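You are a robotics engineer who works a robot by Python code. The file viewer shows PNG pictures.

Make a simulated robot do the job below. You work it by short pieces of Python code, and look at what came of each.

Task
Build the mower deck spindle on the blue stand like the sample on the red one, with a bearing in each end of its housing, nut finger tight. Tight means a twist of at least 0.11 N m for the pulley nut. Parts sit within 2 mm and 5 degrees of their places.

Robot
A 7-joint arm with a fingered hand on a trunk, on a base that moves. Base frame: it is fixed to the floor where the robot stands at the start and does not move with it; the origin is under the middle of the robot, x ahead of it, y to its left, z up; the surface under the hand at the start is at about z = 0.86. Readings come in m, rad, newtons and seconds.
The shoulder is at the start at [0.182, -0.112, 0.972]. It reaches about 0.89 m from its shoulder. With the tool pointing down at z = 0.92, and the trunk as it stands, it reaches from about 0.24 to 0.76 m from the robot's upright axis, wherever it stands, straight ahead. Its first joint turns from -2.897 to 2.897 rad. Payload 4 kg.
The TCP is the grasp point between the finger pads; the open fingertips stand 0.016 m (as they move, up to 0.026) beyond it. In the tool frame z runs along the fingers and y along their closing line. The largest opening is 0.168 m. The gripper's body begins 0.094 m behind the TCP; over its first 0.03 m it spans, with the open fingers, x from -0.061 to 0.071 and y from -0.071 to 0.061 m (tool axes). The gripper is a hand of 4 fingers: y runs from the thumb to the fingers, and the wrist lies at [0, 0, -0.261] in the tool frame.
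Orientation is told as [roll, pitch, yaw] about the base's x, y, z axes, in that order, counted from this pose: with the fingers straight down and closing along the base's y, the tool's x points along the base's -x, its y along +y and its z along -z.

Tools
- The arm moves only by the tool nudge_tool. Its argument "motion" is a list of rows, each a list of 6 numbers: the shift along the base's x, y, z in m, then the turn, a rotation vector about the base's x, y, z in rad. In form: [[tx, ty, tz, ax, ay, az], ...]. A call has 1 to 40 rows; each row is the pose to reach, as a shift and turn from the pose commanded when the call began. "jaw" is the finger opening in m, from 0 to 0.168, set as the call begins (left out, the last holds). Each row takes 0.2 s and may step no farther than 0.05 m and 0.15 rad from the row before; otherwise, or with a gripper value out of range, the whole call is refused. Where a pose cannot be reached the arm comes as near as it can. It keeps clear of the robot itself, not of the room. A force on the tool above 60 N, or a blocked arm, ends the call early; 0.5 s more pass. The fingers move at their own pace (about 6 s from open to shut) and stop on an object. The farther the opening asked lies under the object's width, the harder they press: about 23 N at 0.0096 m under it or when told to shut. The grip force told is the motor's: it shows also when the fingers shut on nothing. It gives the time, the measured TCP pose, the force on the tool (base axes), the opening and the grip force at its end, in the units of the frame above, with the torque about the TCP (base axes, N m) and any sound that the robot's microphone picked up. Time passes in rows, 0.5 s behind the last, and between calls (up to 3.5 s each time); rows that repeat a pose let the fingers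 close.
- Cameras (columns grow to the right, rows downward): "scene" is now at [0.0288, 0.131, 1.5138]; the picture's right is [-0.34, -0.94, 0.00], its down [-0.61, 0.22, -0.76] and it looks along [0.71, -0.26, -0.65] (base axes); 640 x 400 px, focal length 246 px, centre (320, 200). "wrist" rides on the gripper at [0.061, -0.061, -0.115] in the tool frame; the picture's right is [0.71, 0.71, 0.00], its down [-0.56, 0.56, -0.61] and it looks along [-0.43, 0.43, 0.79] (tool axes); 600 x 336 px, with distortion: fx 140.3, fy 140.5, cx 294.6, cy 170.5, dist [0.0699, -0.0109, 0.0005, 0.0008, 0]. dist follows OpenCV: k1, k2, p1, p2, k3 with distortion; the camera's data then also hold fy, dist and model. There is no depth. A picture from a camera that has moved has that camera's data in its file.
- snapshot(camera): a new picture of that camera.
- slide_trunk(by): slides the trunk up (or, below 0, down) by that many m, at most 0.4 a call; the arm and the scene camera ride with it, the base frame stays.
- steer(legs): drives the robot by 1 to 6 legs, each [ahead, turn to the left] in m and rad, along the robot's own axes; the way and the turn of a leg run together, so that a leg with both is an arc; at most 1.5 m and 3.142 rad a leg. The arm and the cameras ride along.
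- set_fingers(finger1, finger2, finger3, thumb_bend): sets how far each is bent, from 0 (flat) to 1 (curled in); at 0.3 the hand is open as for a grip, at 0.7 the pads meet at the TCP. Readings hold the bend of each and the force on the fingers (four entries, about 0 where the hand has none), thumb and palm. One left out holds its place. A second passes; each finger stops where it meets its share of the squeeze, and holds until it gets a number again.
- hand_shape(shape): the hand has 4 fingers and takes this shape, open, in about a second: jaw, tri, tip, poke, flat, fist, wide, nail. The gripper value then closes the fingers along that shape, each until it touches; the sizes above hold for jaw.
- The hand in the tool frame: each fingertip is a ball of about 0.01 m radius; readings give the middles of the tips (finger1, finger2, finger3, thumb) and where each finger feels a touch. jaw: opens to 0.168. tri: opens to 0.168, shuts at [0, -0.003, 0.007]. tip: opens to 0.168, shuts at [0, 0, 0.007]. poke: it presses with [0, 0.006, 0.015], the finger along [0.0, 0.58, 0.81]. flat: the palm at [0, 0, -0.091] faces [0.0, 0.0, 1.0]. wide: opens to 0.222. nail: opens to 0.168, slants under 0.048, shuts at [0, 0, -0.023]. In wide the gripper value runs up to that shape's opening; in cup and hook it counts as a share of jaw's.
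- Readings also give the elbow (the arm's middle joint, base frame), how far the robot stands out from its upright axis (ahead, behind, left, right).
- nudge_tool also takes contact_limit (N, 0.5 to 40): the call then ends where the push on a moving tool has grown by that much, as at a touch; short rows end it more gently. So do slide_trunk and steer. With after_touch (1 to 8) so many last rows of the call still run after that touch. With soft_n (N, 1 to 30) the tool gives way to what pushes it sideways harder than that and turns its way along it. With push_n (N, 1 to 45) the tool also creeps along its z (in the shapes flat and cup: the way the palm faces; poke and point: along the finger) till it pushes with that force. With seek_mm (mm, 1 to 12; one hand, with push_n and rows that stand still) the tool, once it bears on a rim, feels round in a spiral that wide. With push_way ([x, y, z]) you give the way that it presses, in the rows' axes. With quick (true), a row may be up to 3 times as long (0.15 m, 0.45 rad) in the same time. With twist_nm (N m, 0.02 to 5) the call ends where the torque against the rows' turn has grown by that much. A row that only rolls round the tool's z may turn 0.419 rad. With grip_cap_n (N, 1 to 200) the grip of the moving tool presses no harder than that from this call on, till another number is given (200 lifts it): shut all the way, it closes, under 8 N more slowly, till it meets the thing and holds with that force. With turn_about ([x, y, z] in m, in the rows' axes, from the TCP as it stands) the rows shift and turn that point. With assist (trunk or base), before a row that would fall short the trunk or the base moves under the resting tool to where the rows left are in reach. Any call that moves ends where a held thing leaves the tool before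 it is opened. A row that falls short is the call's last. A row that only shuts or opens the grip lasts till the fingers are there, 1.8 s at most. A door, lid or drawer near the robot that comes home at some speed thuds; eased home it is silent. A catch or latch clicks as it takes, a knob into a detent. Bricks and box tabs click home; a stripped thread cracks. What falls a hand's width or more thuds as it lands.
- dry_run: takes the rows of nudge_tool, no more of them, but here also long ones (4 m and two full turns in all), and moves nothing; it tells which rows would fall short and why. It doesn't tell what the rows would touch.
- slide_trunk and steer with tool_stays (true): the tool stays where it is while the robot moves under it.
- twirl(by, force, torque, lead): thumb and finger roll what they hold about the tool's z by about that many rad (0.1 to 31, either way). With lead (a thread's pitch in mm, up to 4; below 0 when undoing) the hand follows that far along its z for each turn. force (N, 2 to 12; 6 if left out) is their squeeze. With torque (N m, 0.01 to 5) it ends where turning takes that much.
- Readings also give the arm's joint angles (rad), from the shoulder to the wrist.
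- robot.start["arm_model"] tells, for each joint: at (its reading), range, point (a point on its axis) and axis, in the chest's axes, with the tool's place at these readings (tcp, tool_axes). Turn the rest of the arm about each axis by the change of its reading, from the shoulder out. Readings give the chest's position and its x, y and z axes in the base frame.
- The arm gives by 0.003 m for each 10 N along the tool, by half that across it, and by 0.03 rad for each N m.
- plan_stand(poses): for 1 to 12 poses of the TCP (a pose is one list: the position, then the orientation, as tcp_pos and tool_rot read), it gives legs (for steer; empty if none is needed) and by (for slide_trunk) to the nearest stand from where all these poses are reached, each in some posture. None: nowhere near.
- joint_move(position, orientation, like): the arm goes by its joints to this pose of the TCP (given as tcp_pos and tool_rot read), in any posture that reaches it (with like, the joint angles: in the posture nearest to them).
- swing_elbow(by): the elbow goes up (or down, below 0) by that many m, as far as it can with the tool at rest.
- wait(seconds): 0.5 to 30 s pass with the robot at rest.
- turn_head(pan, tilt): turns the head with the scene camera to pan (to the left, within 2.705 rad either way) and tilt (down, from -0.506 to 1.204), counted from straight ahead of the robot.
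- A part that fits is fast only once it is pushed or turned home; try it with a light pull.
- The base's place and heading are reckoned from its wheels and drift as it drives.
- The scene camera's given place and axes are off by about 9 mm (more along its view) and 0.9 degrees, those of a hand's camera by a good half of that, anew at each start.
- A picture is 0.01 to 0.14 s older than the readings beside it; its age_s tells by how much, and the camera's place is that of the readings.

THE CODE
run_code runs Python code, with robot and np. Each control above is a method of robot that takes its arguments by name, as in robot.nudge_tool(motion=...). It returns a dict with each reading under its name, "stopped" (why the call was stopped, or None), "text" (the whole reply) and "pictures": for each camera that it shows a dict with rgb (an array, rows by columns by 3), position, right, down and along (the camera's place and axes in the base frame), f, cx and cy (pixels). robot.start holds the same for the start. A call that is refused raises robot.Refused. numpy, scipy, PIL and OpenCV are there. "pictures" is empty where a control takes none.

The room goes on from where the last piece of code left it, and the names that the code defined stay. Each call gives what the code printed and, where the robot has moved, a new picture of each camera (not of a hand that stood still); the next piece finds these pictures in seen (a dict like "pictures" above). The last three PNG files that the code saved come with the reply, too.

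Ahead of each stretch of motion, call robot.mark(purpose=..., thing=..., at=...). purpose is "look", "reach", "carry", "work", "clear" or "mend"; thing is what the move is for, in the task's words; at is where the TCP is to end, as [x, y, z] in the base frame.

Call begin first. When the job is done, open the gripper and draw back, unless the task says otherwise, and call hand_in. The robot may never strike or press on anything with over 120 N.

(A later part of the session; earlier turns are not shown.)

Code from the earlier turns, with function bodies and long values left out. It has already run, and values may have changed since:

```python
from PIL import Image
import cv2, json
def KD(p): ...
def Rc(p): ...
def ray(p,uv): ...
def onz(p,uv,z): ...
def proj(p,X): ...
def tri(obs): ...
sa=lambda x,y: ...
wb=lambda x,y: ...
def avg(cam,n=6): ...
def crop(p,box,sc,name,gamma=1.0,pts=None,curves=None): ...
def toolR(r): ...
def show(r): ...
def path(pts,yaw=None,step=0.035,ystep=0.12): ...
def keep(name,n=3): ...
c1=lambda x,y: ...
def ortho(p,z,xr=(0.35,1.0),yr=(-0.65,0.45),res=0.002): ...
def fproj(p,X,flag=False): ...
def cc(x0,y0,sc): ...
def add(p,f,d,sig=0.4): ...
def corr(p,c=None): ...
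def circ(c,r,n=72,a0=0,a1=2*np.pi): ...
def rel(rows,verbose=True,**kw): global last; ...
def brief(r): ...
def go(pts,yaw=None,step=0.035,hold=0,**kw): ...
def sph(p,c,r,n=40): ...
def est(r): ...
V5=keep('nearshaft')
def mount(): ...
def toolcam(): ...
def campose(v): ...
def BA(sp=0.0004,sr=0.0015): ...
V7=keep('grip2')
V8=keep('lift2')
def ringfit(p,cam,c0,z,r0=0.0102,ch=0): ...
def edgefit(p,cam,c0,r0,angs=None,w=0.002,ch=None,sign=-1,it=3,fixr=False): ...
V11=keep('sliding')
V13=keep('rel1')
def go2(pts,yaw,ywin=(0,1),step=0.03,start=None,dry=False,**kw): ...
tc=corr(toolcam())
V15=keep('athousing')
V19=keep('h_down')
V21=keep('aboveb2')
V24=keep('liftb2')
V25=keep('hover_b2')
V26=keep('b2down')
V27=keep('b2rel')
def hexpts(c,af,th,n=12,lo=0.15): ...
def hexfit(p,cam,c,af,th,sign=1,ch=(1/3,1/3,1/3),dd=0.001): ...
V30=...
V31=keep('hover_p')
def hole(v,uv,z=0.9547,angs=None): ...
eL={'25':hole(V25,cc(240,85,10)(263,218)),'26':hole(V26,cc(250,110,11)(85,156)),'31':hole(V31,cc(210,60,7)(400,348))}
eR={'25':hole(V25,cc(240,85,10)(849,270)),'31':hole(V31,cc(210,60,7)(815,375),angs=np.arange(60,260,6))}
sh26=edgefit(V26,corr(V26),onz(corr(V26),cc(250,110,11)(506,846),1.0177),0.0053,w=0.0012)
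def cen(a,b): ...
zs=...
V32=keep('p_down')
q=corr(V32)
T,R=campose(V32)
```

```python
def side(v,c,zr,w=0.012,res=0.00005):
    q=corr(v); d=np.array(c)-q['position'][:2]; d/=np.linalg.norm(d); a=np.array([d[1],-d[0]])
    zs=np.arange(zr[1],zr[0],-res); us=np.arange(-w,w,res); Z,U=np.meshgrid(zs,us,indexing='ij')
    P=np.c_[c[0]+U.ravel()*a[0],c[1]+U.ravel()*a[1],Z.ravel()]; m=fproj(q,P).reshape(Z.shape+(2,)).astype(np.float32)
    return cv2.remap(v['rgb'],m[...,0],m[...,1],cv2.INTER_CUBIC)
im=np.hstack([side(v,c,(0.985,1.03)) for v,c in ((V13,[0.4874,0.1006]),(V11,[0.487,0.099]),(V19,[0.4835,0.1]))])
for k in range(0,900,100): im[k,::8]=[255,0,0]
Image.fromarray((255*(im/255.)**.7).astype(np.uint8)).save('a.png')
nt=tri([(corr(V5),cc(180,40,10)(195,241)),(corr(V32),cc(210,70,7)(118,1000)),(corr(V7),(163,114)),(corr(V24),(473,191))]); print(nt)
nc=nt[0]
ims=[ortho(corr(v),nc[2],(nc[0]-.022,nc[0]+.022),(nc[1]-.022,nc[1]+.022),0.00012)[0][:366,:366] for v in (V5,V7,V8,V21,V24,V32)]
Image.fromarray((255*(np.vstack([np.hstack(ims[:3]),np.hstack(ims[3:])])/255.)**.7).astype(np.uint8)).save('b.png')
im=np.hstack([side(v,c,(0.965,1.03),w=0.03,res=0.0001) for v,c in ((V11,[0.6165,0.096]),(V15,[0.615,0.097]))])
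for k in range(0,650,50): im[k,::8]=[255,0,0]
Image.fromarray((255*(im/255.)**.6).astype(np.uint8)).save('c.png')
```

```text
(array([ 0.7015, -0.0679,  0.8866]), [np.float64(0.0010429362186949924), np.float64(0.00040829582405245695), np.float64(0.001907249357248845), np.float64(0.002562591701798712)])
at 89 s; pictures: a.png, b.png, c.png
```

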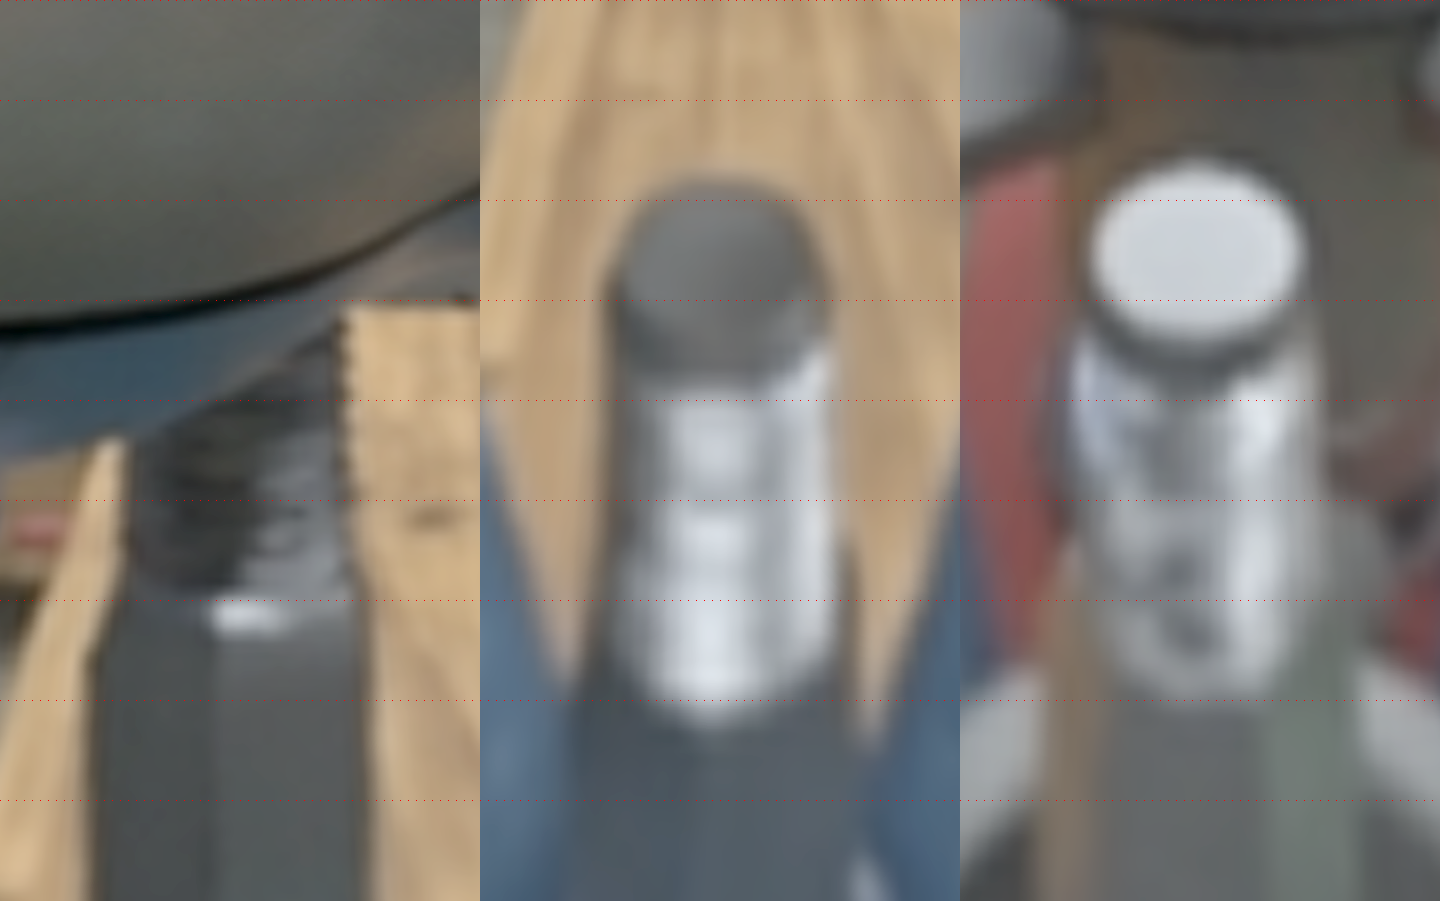

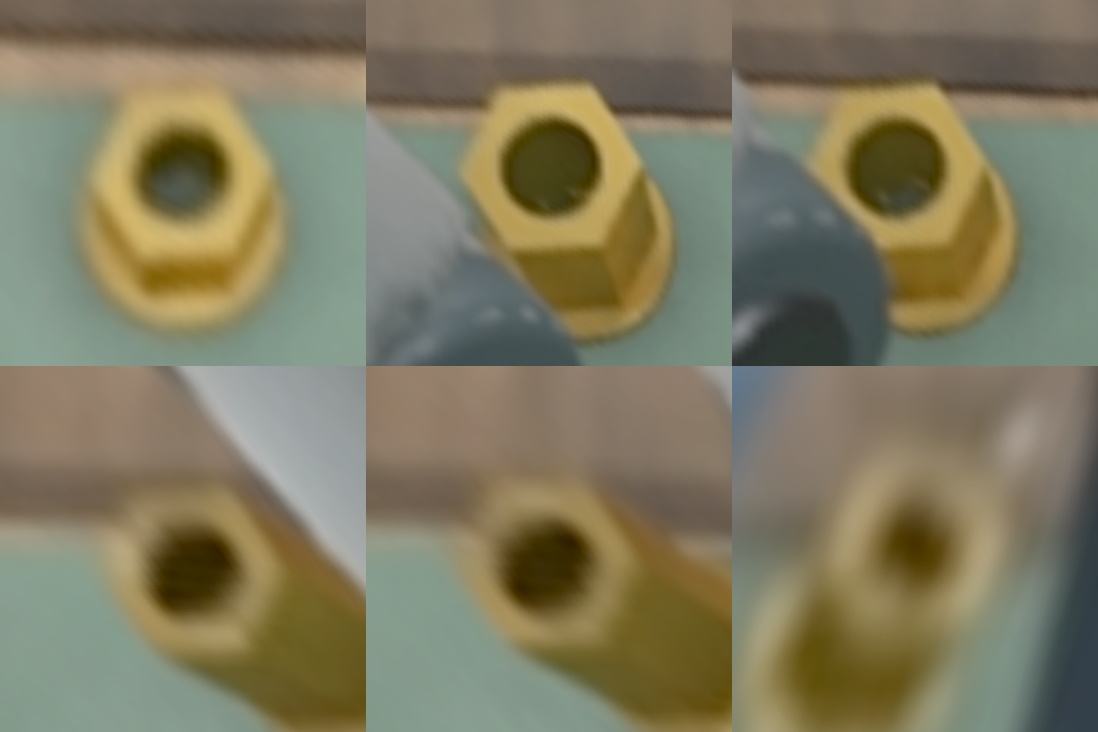

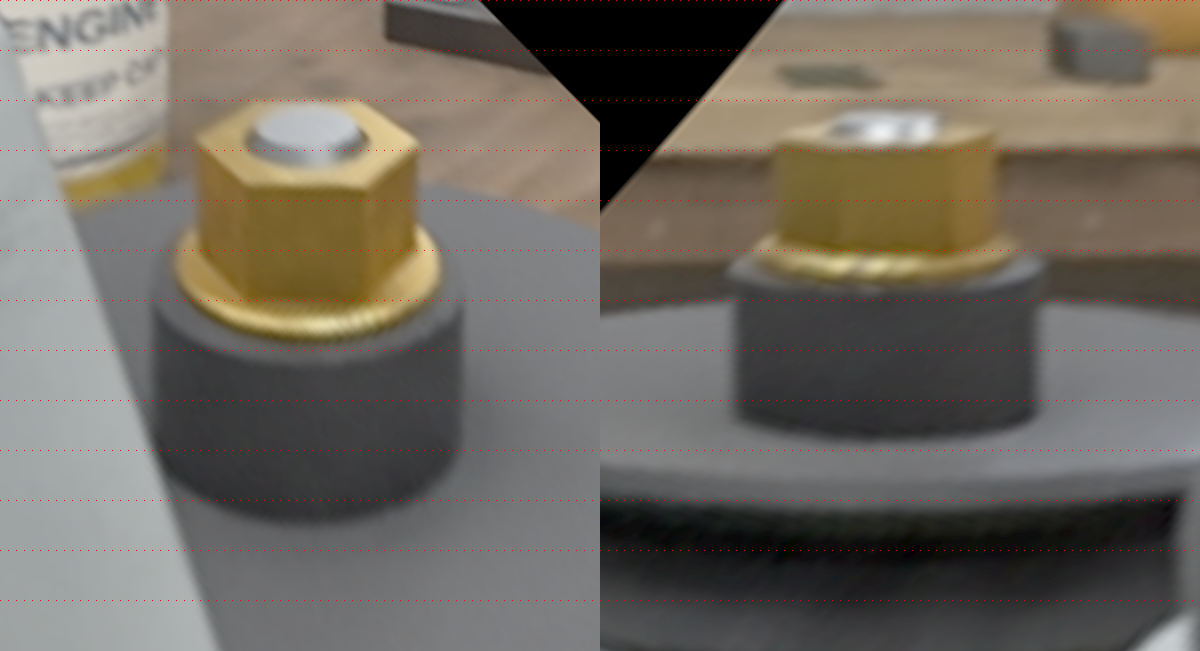

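```python
robot.mark(purpose='clear',thing='pulley',at=[0.485,0.099,0.989])
last=r=robot.hand_shape(shape='tip'); print(brief(r))
V33=keep('p_rel'); crop(V33,(210,70,390,220),7,'a.png',0.7)
S33=avg('scene',3); crop(S33,(205,170,345,300),8,'b.png',0.8)
```

```text
t: 90.3
tcp_pos: [0.486, 0.0987, 0.988]
tool_rot: [0.002, 0.0, -0.798]
contact_force: [0.0, 0.3, 0.4]
wrist_torque: [0.0, 0.0, -0.03]
opening: 0.1667
grasp_force: 0.2
shape: tip
finger forces: [0.0, 0.0, 0.0, 0.0, 0.1, 0.1]
fingertips: [[0.1195, 0.0002, -0.0084], [0.0005, 0.0901, 0.0081], [-0.1198, 0.0002, -0.0089], [-0.0001, -0.0924, 0.0068]]
joint angles: [-0.131, -0.155, -0.169, 2.103, -0.003, 1.208, -0.483]
at 90 s; pictures: scene, wrist, a.png, b.png
```

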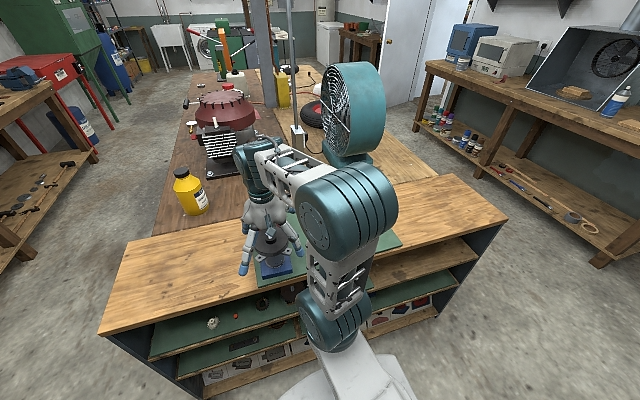

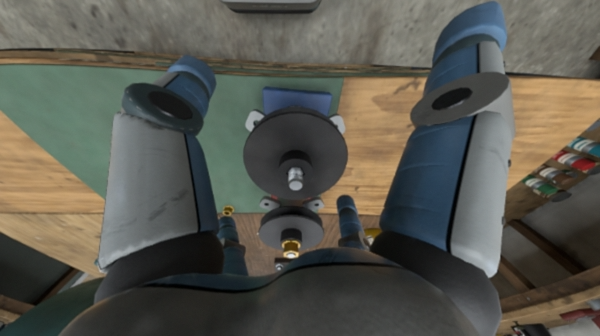

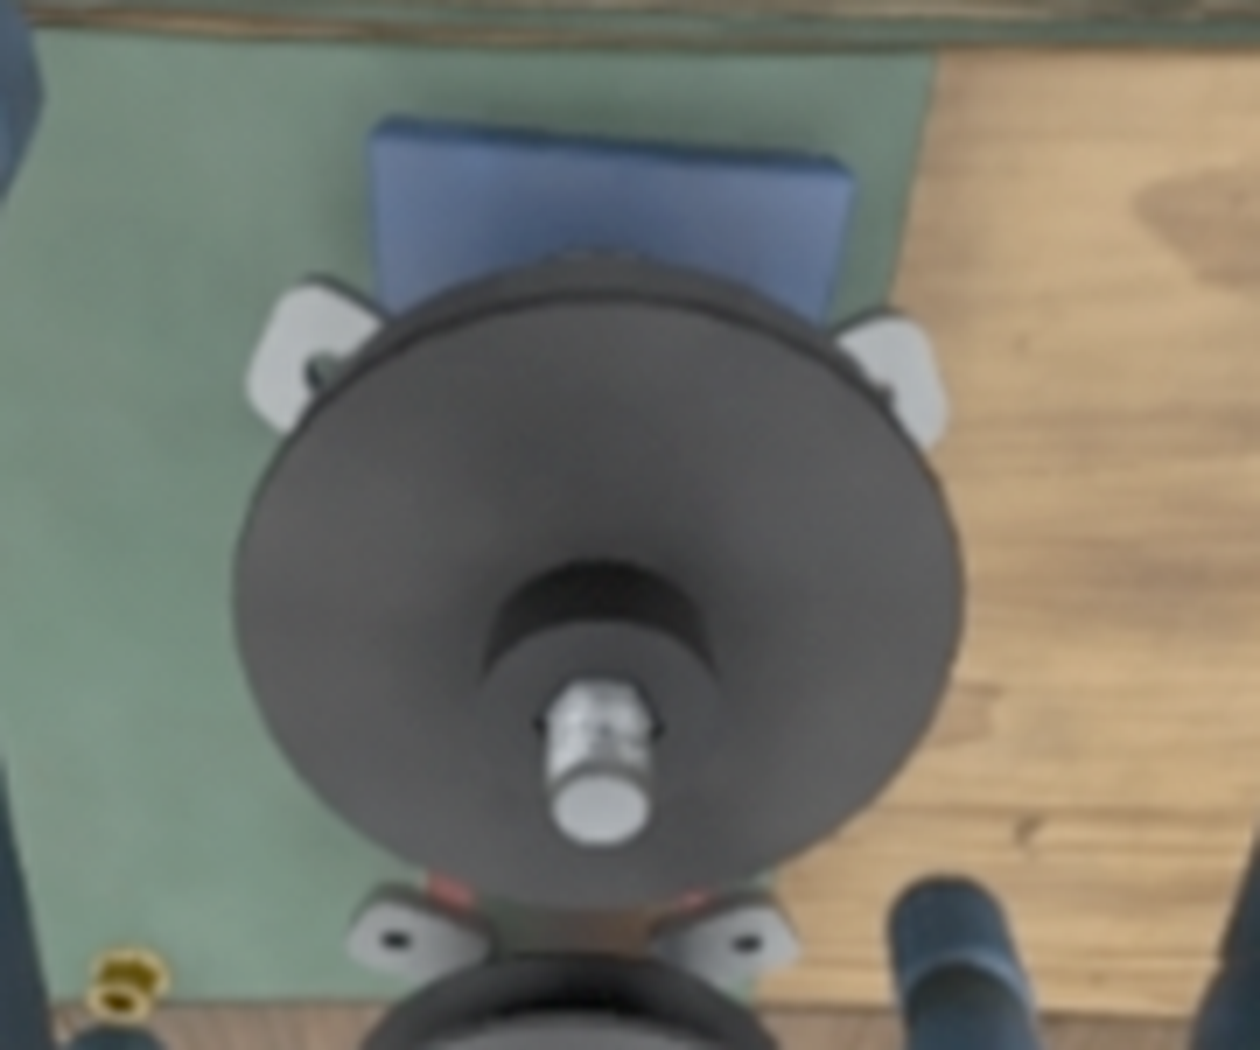

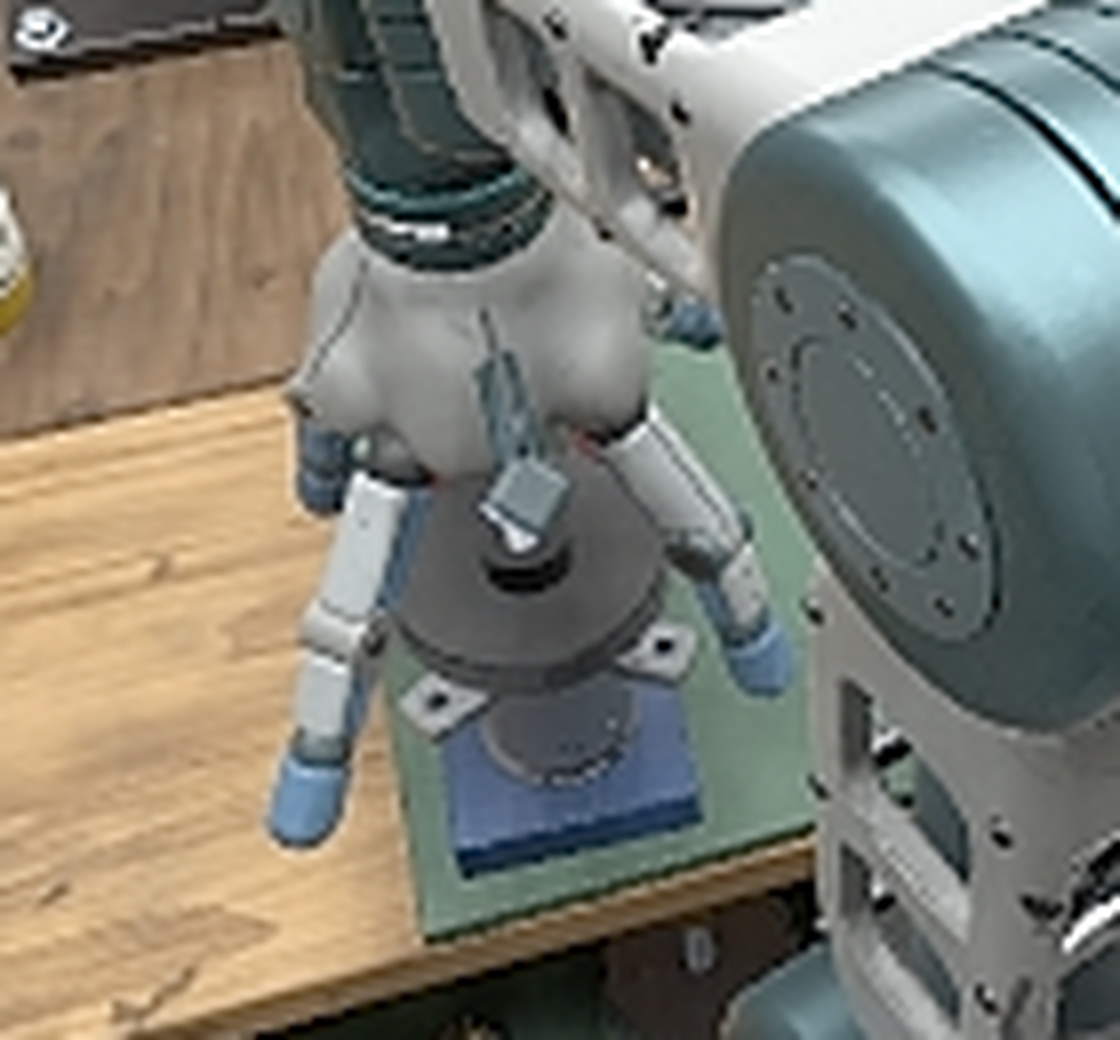

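```python
nc=np.array([0.7025,-0.068,0.8865])
robot.mark(purpose='clear',thing='pulley',at=[0.488,0.096,1.045])
r=go2([[0.485,0.099,1.02],[0.488,0.096,1.045]],last['tool_rot'][2],step=0.03,start=(campose(V33)[0]+V33['tcp'])/2,verbose=False)
robot.mark(purpose='reach',thing='pulley nut',at=[nc[0],nc[1],0.889])
r=go2([[0.55,0.02,1.06],[0.66,-0.055,1.02],[0.70,-0.067,0.95],[nc[0],nc[1],0.91]],np.radians(-28),ywin=(0.2,0.9),step=0.028,start=[0.488,0.096,1.045],jaw=0.036)
V34=keep('abovenut'); q=corr(V34); T,R=campose(V34); print(T)
nh=edgefit(V34,q,nc,0.006,w=0.004,sign=1); print(nh,hexfit(V34,q,nh[0],0.019,32,sign=-1))
crop(V34,(250,110,340,200),12,'a.png',0.7,curves=[fproj(q,circ(nh[0],0.006))])
```

```text
t: 95.3
tcp_pos: [0.7016, -0.0699, 0.9103]
tool_rot: [0.0, 0.001, -0.486]
contact_force: [-0.5, 0.6, 0.8]
wrist_torque: [-0.02, 0.01, -0.01]
opening: 0.0355
grasp_force: 0.1
shape: tip
finger forces: [0.1, 0.0, 0.0, 0.1, 0.0, 0.1]
fingertips: [[0.1238, 0.0, -0.0129], [0.0003, 0.0272, 0.007], [-0.1243, 0.0003, -0.0137], [-0.0004, -0.0266, 0.0067]]
joint angles: [0.178, -0.094, 0.709, 1.185, -0.005, 1.251, -1.164]
joints allow a turn about the tool's z of: [4.363, -1.92]
[ 0.7017 -0.0678  0.9113]
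(array([ 0.7016, -0.0661,  0.8865]), np.float64(0.005967944275074175), np.float64(0.02881997913081833)) (array([701.6252, -66.3101,  19.0056,  35.4382]), np.float64(-15.772789001464844))
at 95 s; pictures: scene, wrist, a.png
```

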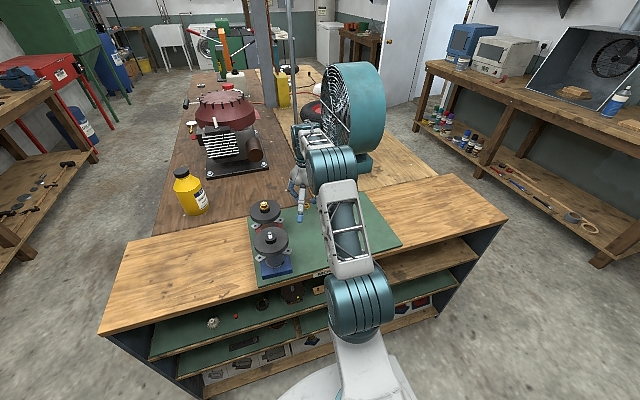

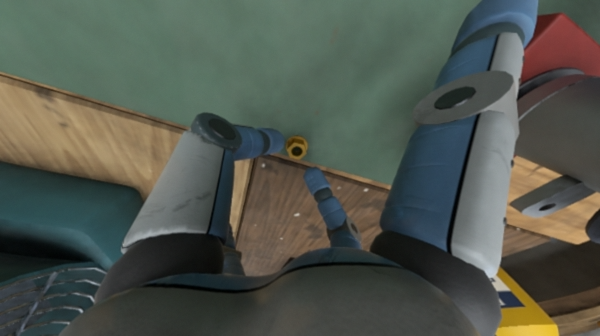

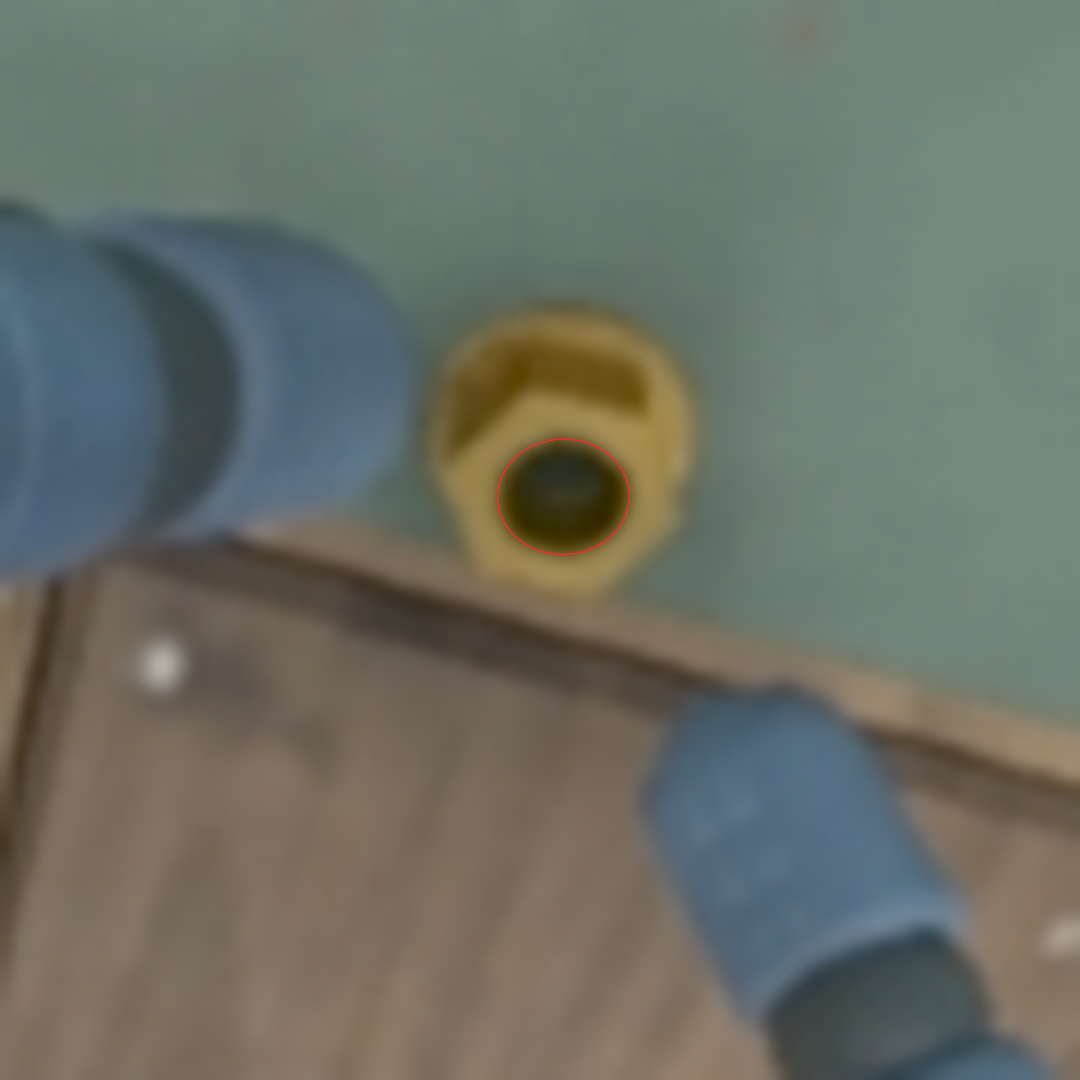

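```python
d=np.array([0.7016,-0.0662,0.8895])-T
r=rel([[d[0]-0.0004,d[1],d[2]*k,0,0,0.025] for k in (0.25,0.6,0.87,1.0)]+[[d[0]-0.0004,d[1],d[2]-0.0012,0,0,0.025]])
V35=keep('atnut'); q=corr(V35); T,R=campose(V35)
nh=edgefit(V35,q,nc,0.006,w=0.004,sign=1); print(T,nh,R.T@(nh[0]-T))
```

```text
t: 96.5
tcp_pos: [0.703, -0.0664, 0.8896]
tool_rot: [-0.002, 0.0, -0.461]
contact_force: [-1.4, -0.5, 6.0]
wrist_torque: [-0.11, 0.08, -0.03]
opening: 0.0358
grasp_force: 0.1
shape: tip
finger forces: [0.0, 0.8, 0.1, 0.0, 5.4, 0.0]
fingertips: [[0.1238, 0.0, -0.0129], [0.0003, 0.0272, 0.007], [-0.1243, 0.0003, -0.0137], [-0.0004, -0.0266, 0.0067]]
touch: [-, [0.0005, 0.0284, 0.0175], -, [-0.0002, -0.0276, 0.0178]]
joint angles: [0.18, -0.103, 0.735, 1.218, 0.002, 1.192, -1.187]
joints allow a turn about the tool's z of: [4.363, -1.92]
[ 0.7026 -0.066   0.8886] (array([ 0.701 , -0.0664,  0.8865]), np.float64(0.005954067474139058), np.float64(0.08854932173345177)) [ 0.0012 -0.0011  0.0021]
at 97 s; pictures: scene, wrist
```

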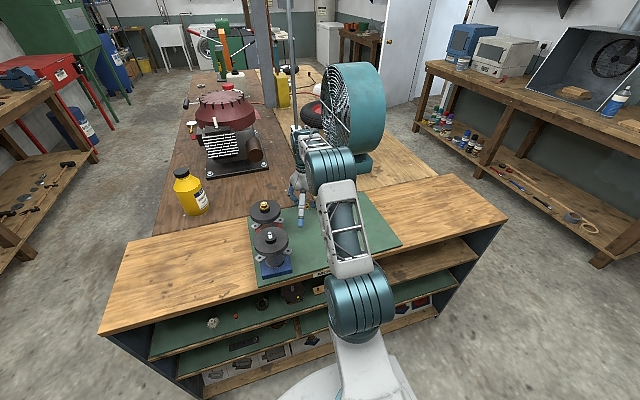

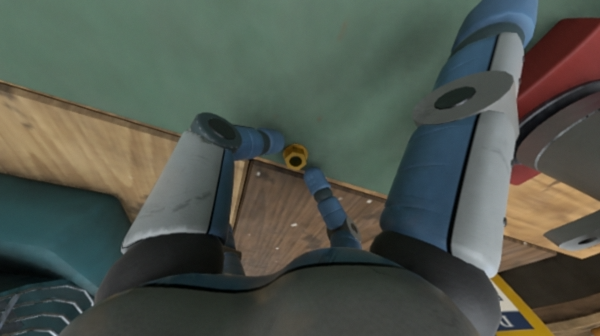

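```python
r=rel([[-0.0013,-0.0003,0.0003]]*4,jaw=0.004,grip_cap_n=10)
V36=keep('gripnut'); q=corr(V36); T,R=campose(V36)
nh=edgefit(V36,q,nc,0.006,w=0.004,sign=1); print(T,nh,R.T@(nh[0]-T))
crop(V36,(265,130,325,190),15,'a.png',0.7)
if r['grasp_force']>7 and 0.014<r['opening']<0.023:
    robot.mark(purpose='carry',thing='pulley nut',at=[0.485,0.099,1.034])
    r=rel([[0,0,0.004],[0,0,0.010],[0,0,0.018]])
    V37=keep('liftnut'); crop(V37,(265,130,325,190),15,'b.png',0.7)
    print(edgefit(V36,tc,[0,0,0.0025],0.006,w=0.003,sign=1),edgefit(V37,tc,[0,0,0.0025],0.006,w=0.003,sign=1))
```

```text
t: 97.8
tcp_pos: [0.7016, -0.0659, 0.8897]
tool_rot: [0.0, -0.001, -0.459]
contact_force: [1.5, 0.1, 4.2]
mean force: [0.6, -0.43, 4.73]
wrist_torque: [0.03, -0.02, -0.01]
opening: 0.018
grasp_force: 9.9
shape: tip
finger forces: [0.1, 11.6, 0.1, 0.0, 10.6, 0.0]
fingertips: [[0.1103, 0.0002, -0.0024], [-0.0004, 0.0176, 0.0059], [-0.111, 0.0003, -0.0026], [-0.0001, -0.0155, 0.0056]]
touch: [-, [-0.0003, 0.0124, 0.0077], -, [0.0002, -0.0108, 0.0075]]
joint angles: [0.182, -0.103, 0.728, 1.23, -0.005, 1.182, -1.185]
joints allow a turn about the tool's z of: [4.363, -1.92]
[ 0.701  -0.066   0.8883] (array([ 0.7   , -0.066 ,  0.8865]), np.float64(0.00593790747739093), np.float64(0.01398704756451442)) [ 0.0009 -0.0005  0.0018]
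t: 99.0
tcp_pos: [0.7028, -0.0674, 0.9045]
tool_rot: [-0.002, 0.002, -0.461]
contact_force: [-0.2, 0.0, -0.3]
wrist_torque: [-0.02, 0.03, -0.02]
opening: 0.0179
grasp_force: 10.4
shape: tip
finger forces: [0.1, 8.4, 0.1, 0.0, 8.3, 0.1]
fingertips: [[0.1008, 0.0001, 0.0035], [-0.0004, 0.0176, 0.0059], [-0.0972, 0.0002, 0.0052], [-0.0001, -0.0155, 0.0056]]
touch: [-, [-0.0001, 0.0105, 0.0062], -, [0.0001, -0.0085, 0.0059]]
joint angles: [0.18, -0.101, 0.71, 1.203, -0.005, 1.23, -1.185]
joints allow a turn about the tool's z of: [4.363, -1.92]
(array([ 0.0006, -0.0002,  0.0025]), np.float64(0.005973127882235415), np.float64(0.009090271158610115)) (array([ 0.0007, -0.0002,  0.0025]), np.float64(0.006015664721497128), np.float64(0.01163431639054956))
at 99 s; pictures: scene, wrist, a.png, b.png
```

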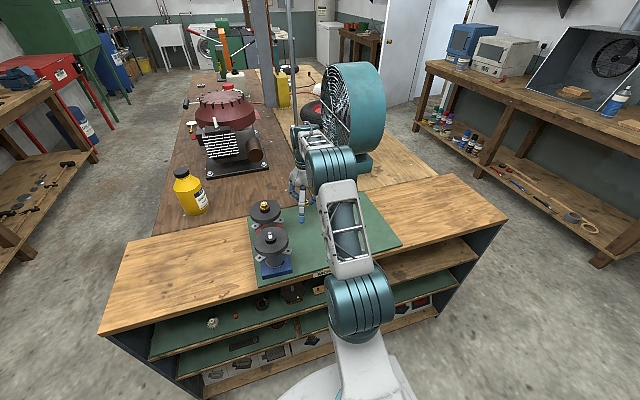

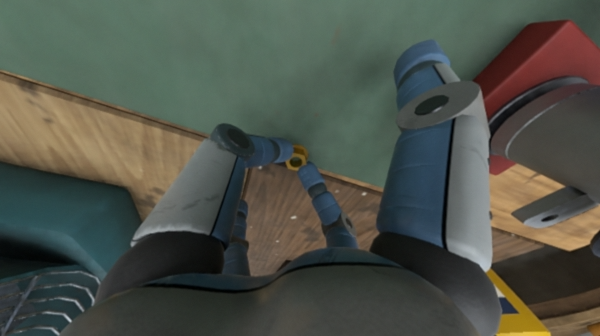

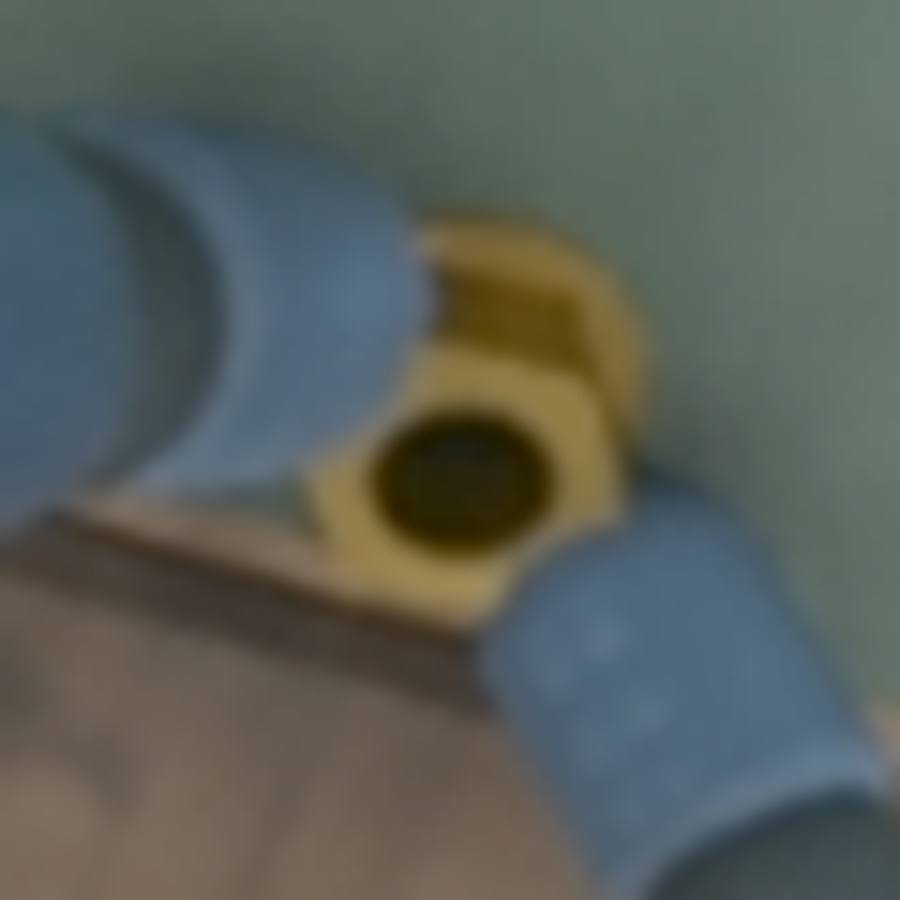

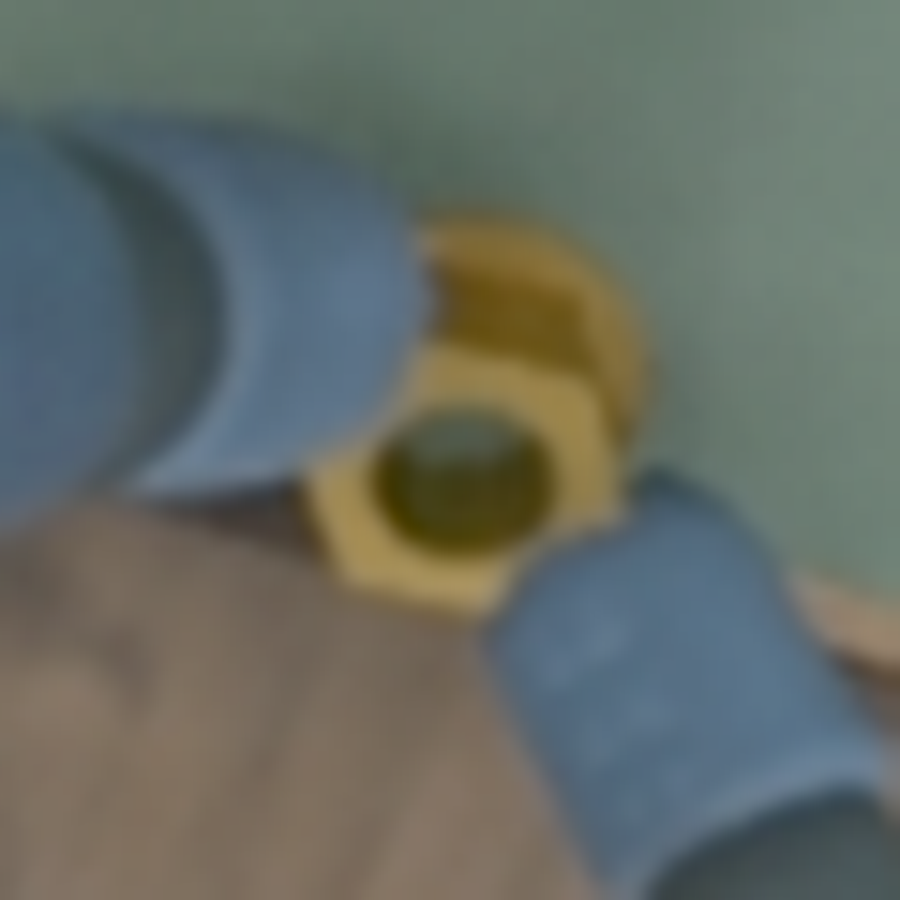

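```python
r=go2([[0.695,-0.068,0.97],[0.63,-0.04,1.055],[0.52,0.06,1.068],[0.4855,0.099,1.056]],np.radians(-45),ywin=(0.25,0.95),step=0.028,start=(campose(V37)[0]+V37['tcp'])/2)
V38=keep('hover_n'); q=corr(V38); T,R=campose(V38); print(T,edgefit(V38,tc,[0,0,0.0025],0.006,w=0.003,sign=1))
crop(V38,(255,100,335,185),13,'a.png',0.7,curves=[fproj(q,circ([0.4845,0.0997,1.0177],0.0052))])
```

```text
t: 103.3
tcp_pos: [0.483, 0.0978, 1.0558]
tool_rot: [0.004, 0.0, -0.786]
contact_force: [0.1, 0.3, -0.9]
wrist_torque: [0.0, -0.02, 0.01]
opening: 0.0179
grasp_force: 9.5
shape: tip
finger forces: [0.0, 8.4, 0.1, 0.0, 8.2, 0.1]
fingertips: [[0.0981, 0.0003, 0.005], [-0.0004, 0.0176, 0.0059], [-0.0972, 0.0002, 0.0052], [-0.0001, -0.0155, 0.0056]]
touch: [-, [-0.0001, 0.0101, 0.006], -, [-0.0011, -0.0088, 0.0062]]
joint angles: [-0.12, -0.166, -0.209, 1.904, -0.014, 1.443, -0.487]
joints allow a turn about the tool's z of: [3.84, -2.793]
[0.4823 0.0977 1.056 ] (array([ 0.0007, -0.0001,  0.0025]), np.float64(0.005995033529323319), np.float64(0.09631423576806708))
at 103 s; pictures: scene, wrist, a.png
```

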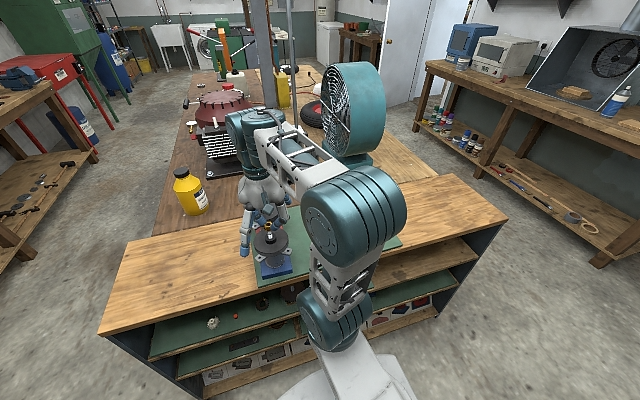

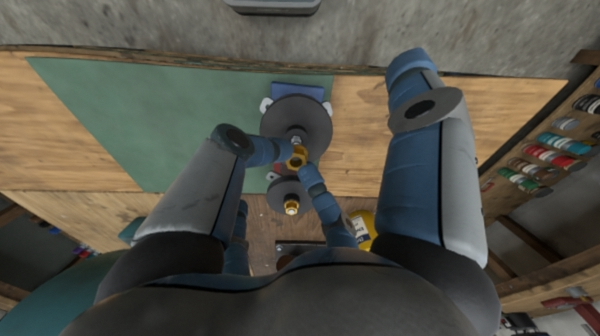

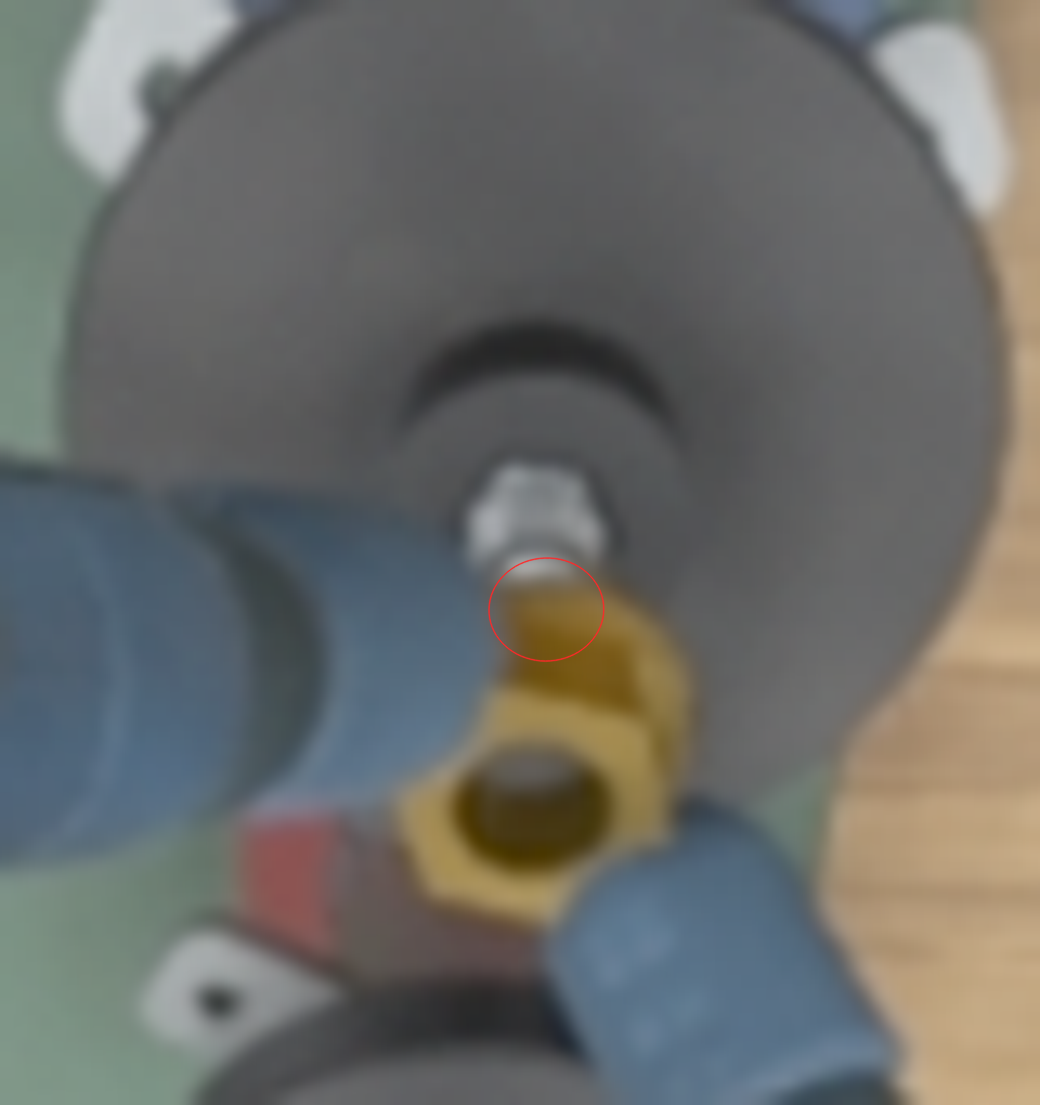

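```python
def pul(v):
    q=corr(v)
    a=edgefit(v,q,[0.4845,0.0995,0.9895],0.0478,w=0.003,sign=1,angs=np.r_[30:100:3,255:285:3])
    b=edgefit(v,q,[0.4845,0.0995,0.9895],0.0155,w=0.002,sign=1,angs=np.r_[130:230:4],fixr=True)
    c=edgefit(v,q,[0.4845,0.0995,0.9895],0.0473,w=0.002,sign=-1,angs=np.r_[110:250:3],fixr=True)
    return a,b,c
print(*pul(V38),sep='\n'); print('ref',*pul(V33),edgefit(V33,corr(V33),[0.485,0.0998,1.0177],0.0052,w=0.0015),sep='\n')
r=rel([[0.0018,0.0006,z-T[2]] for z in (1.051,1.045,1.040,1.0375)],contact_limit=3)
V39=keep('near_n'); q=corr(V39); T,R=campose(V39); print(T,*pul(V39),edgefit(V39,q,T-[0,0,0.0016],0.006,w=0.003,sign=1),sep='\n')
crop(V39,(245,95,345,195),11,'a.png',0.7)
```

```text
(array([0.4841, 0.0988, 0.9895]), np.float64(0.048040730122003966), np.float64(0.21086578107361656))
(array([0.484 , 0.0987, 0.9895]), np.float64(0.0155), np.float64(0.06769646706750176))
(array([0.4849, 0.099 , 0.9895]), np.float64(0.0473), np.float64(0.13679391331513496))
ref
(array([0.4859, 0.0999, 0.9895]), np.float64(0.04833464653786829), np.float64(0.09719372839141552))
(array([0.484 , 0.1   , 0.9895]), np.float64(0.0155), np.float64(0.06699949154856215))
(array([0.4852, 0.1   , 0.9895]), np.float64(0.0473), np.float64(0.07059545130325834))
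(array([0.4849, 0.1002, 1.0177]), np.float64(0.005167749809848287), np.float64(0.051506805960419275))
t: 104.6
tcp_pos: [0.4859, 0.0979, 1.0368]
tool_rot: [0.004, 0.0, -0.786]
contact_force: [-0.1, -0.4, -0.5]
wrist_torque: [-0.01, 0.0, 0.0]
opening: 0.018
grasp_force: 10.1
shape: tip
finger forces: [0.0, 8.7, 0.1, 0.1, 8.8, 0.0]
fingertips: [[0.0981, 0.0003, 0.005], [-0.0004, 0.0176, 0.0059], [-0.0972, 0.0002, 0.0052], [-0.0001, -0.0155, 0.0056]]
touch: [-, [0.0001, 0.0097, 0.0061], -, [0.0003, -0.0087, 0.0064]]
joint angles: [-0.119, -0.169, -0.199, 1.958, -0.012, 1.379, -0.487]
joints allow a turn about the tool's z of: [3.84, -2.793]
[0.484  0.0997 1.0369]
(array([0.4838, 0.0998, 0.9895]), np.float64(0.0478042090173303), np.float64(0.2296627566152759))
(array([0.4833, 0.1   , 0.9895]), np.float64(0.0155), np.float64(0.06689266172780865))
(array([0.4845, 0.1   , 0.9895]), np.float64(0.0473), np.float64(0.1404004118189875))
(array([0.4827, 0.1001, 1.0353]), np.float64(0.006003703734611154), np.float64(0.09020574485134412))
at 105 s; pictures: scene, wrist, a.png
```

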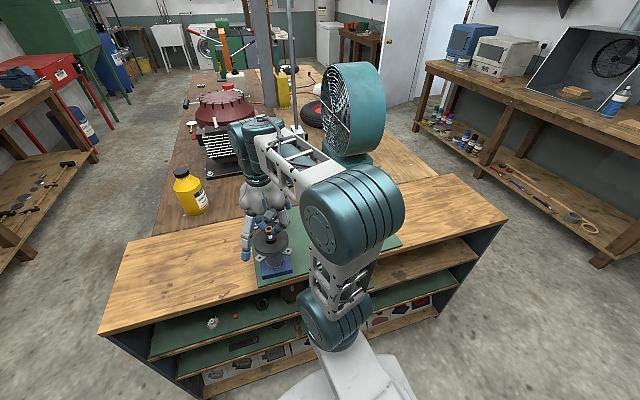

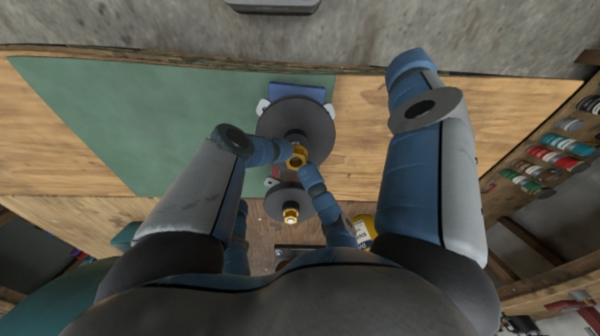

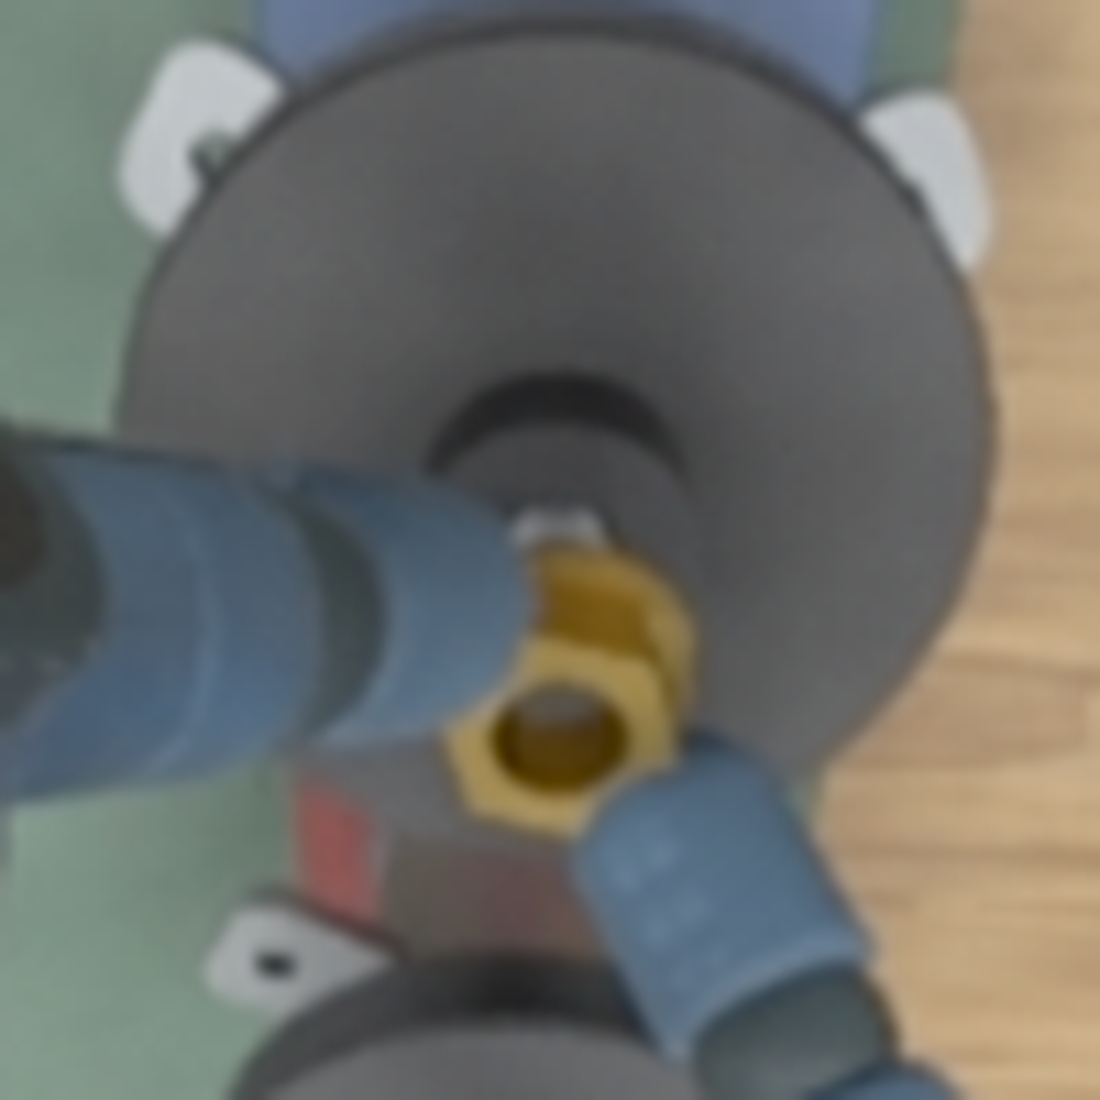

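```python
r=rel([[0.0003,0,-0.0008*i] for i in range(1,15)],contact_limit=2.5)
V40=keep('n_touch'); q=corr(V40); T,R=campose(V40); print(T,*pul(V40),edgefit(V40,q,T-[0,0,0.003],0.006,w=0.003,sign=1),edgefit(V40,tc,[0,0,0.0025],0.006,w=0.003,sign=1),sep='\n')
crop(V40,(265,120,325,190),15,'a.png',0.7)
```

```text
t: 108.0
tcp_pos: [0.4858, 0.0984, 1.0259]
tool_rot: [0.004, 0.0, -0.786]
contact_force: [-0.2, 1.0, -0.8]
wrist_torque: [0.04, -0.03, -0.01]
opening: 0.018
grasp_force: 9.7
shape: tip
finger forces: [0.1, 8.8, 0.0, 0.0, 9.1, 0.0]
fingertips: [[0.0981, 0.0003, 0.005], [-0.0004, 0.0176, 0.0059], [-0.0972, 0.0002, 0.0052], [-0.0001, -0.0155, 0.0056]]
touch: [-, [0.0, 0.0105, 0.0058], -, [-0.0002, -0.0089, 0.0059]]
joint angles: [-0.117, -0.171, -0.194, 1.993, -0.01, 1.34, -0.487]
joints allow a turn about the tool's z of: [3.84, -2.793]
stopped in row 14: the force on the tool changed by as much as was asked; the commanded pose now lies on the row's line, as far along as the tool got
[0.4848 0.0997 1.0258]
(array([0.4839, 0.0985, 0.9895]), np.float64(0.04922477313493434), np.float64(0.1508131286512178))
(array([0.4839, 0.0999, 0.9895]), np.float64(0.0155), np.float64(0.06657061427330947))
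(array([0.4852, 0.1001, 0.9895]), np.float64(0.0473), np.float64(0.131219100425857))
(array([0.4842, 0.1001, 1.0228]), np.float64(0.006097860773075548), np.float64(0.09842791360137847))
(array([ 0.0009, -0.0004,  0.0025]), np.float64(0.006071640141483419), np.float64(0.09534149427752742))
at 108 s; pictures: scene, wrist, a.png
```

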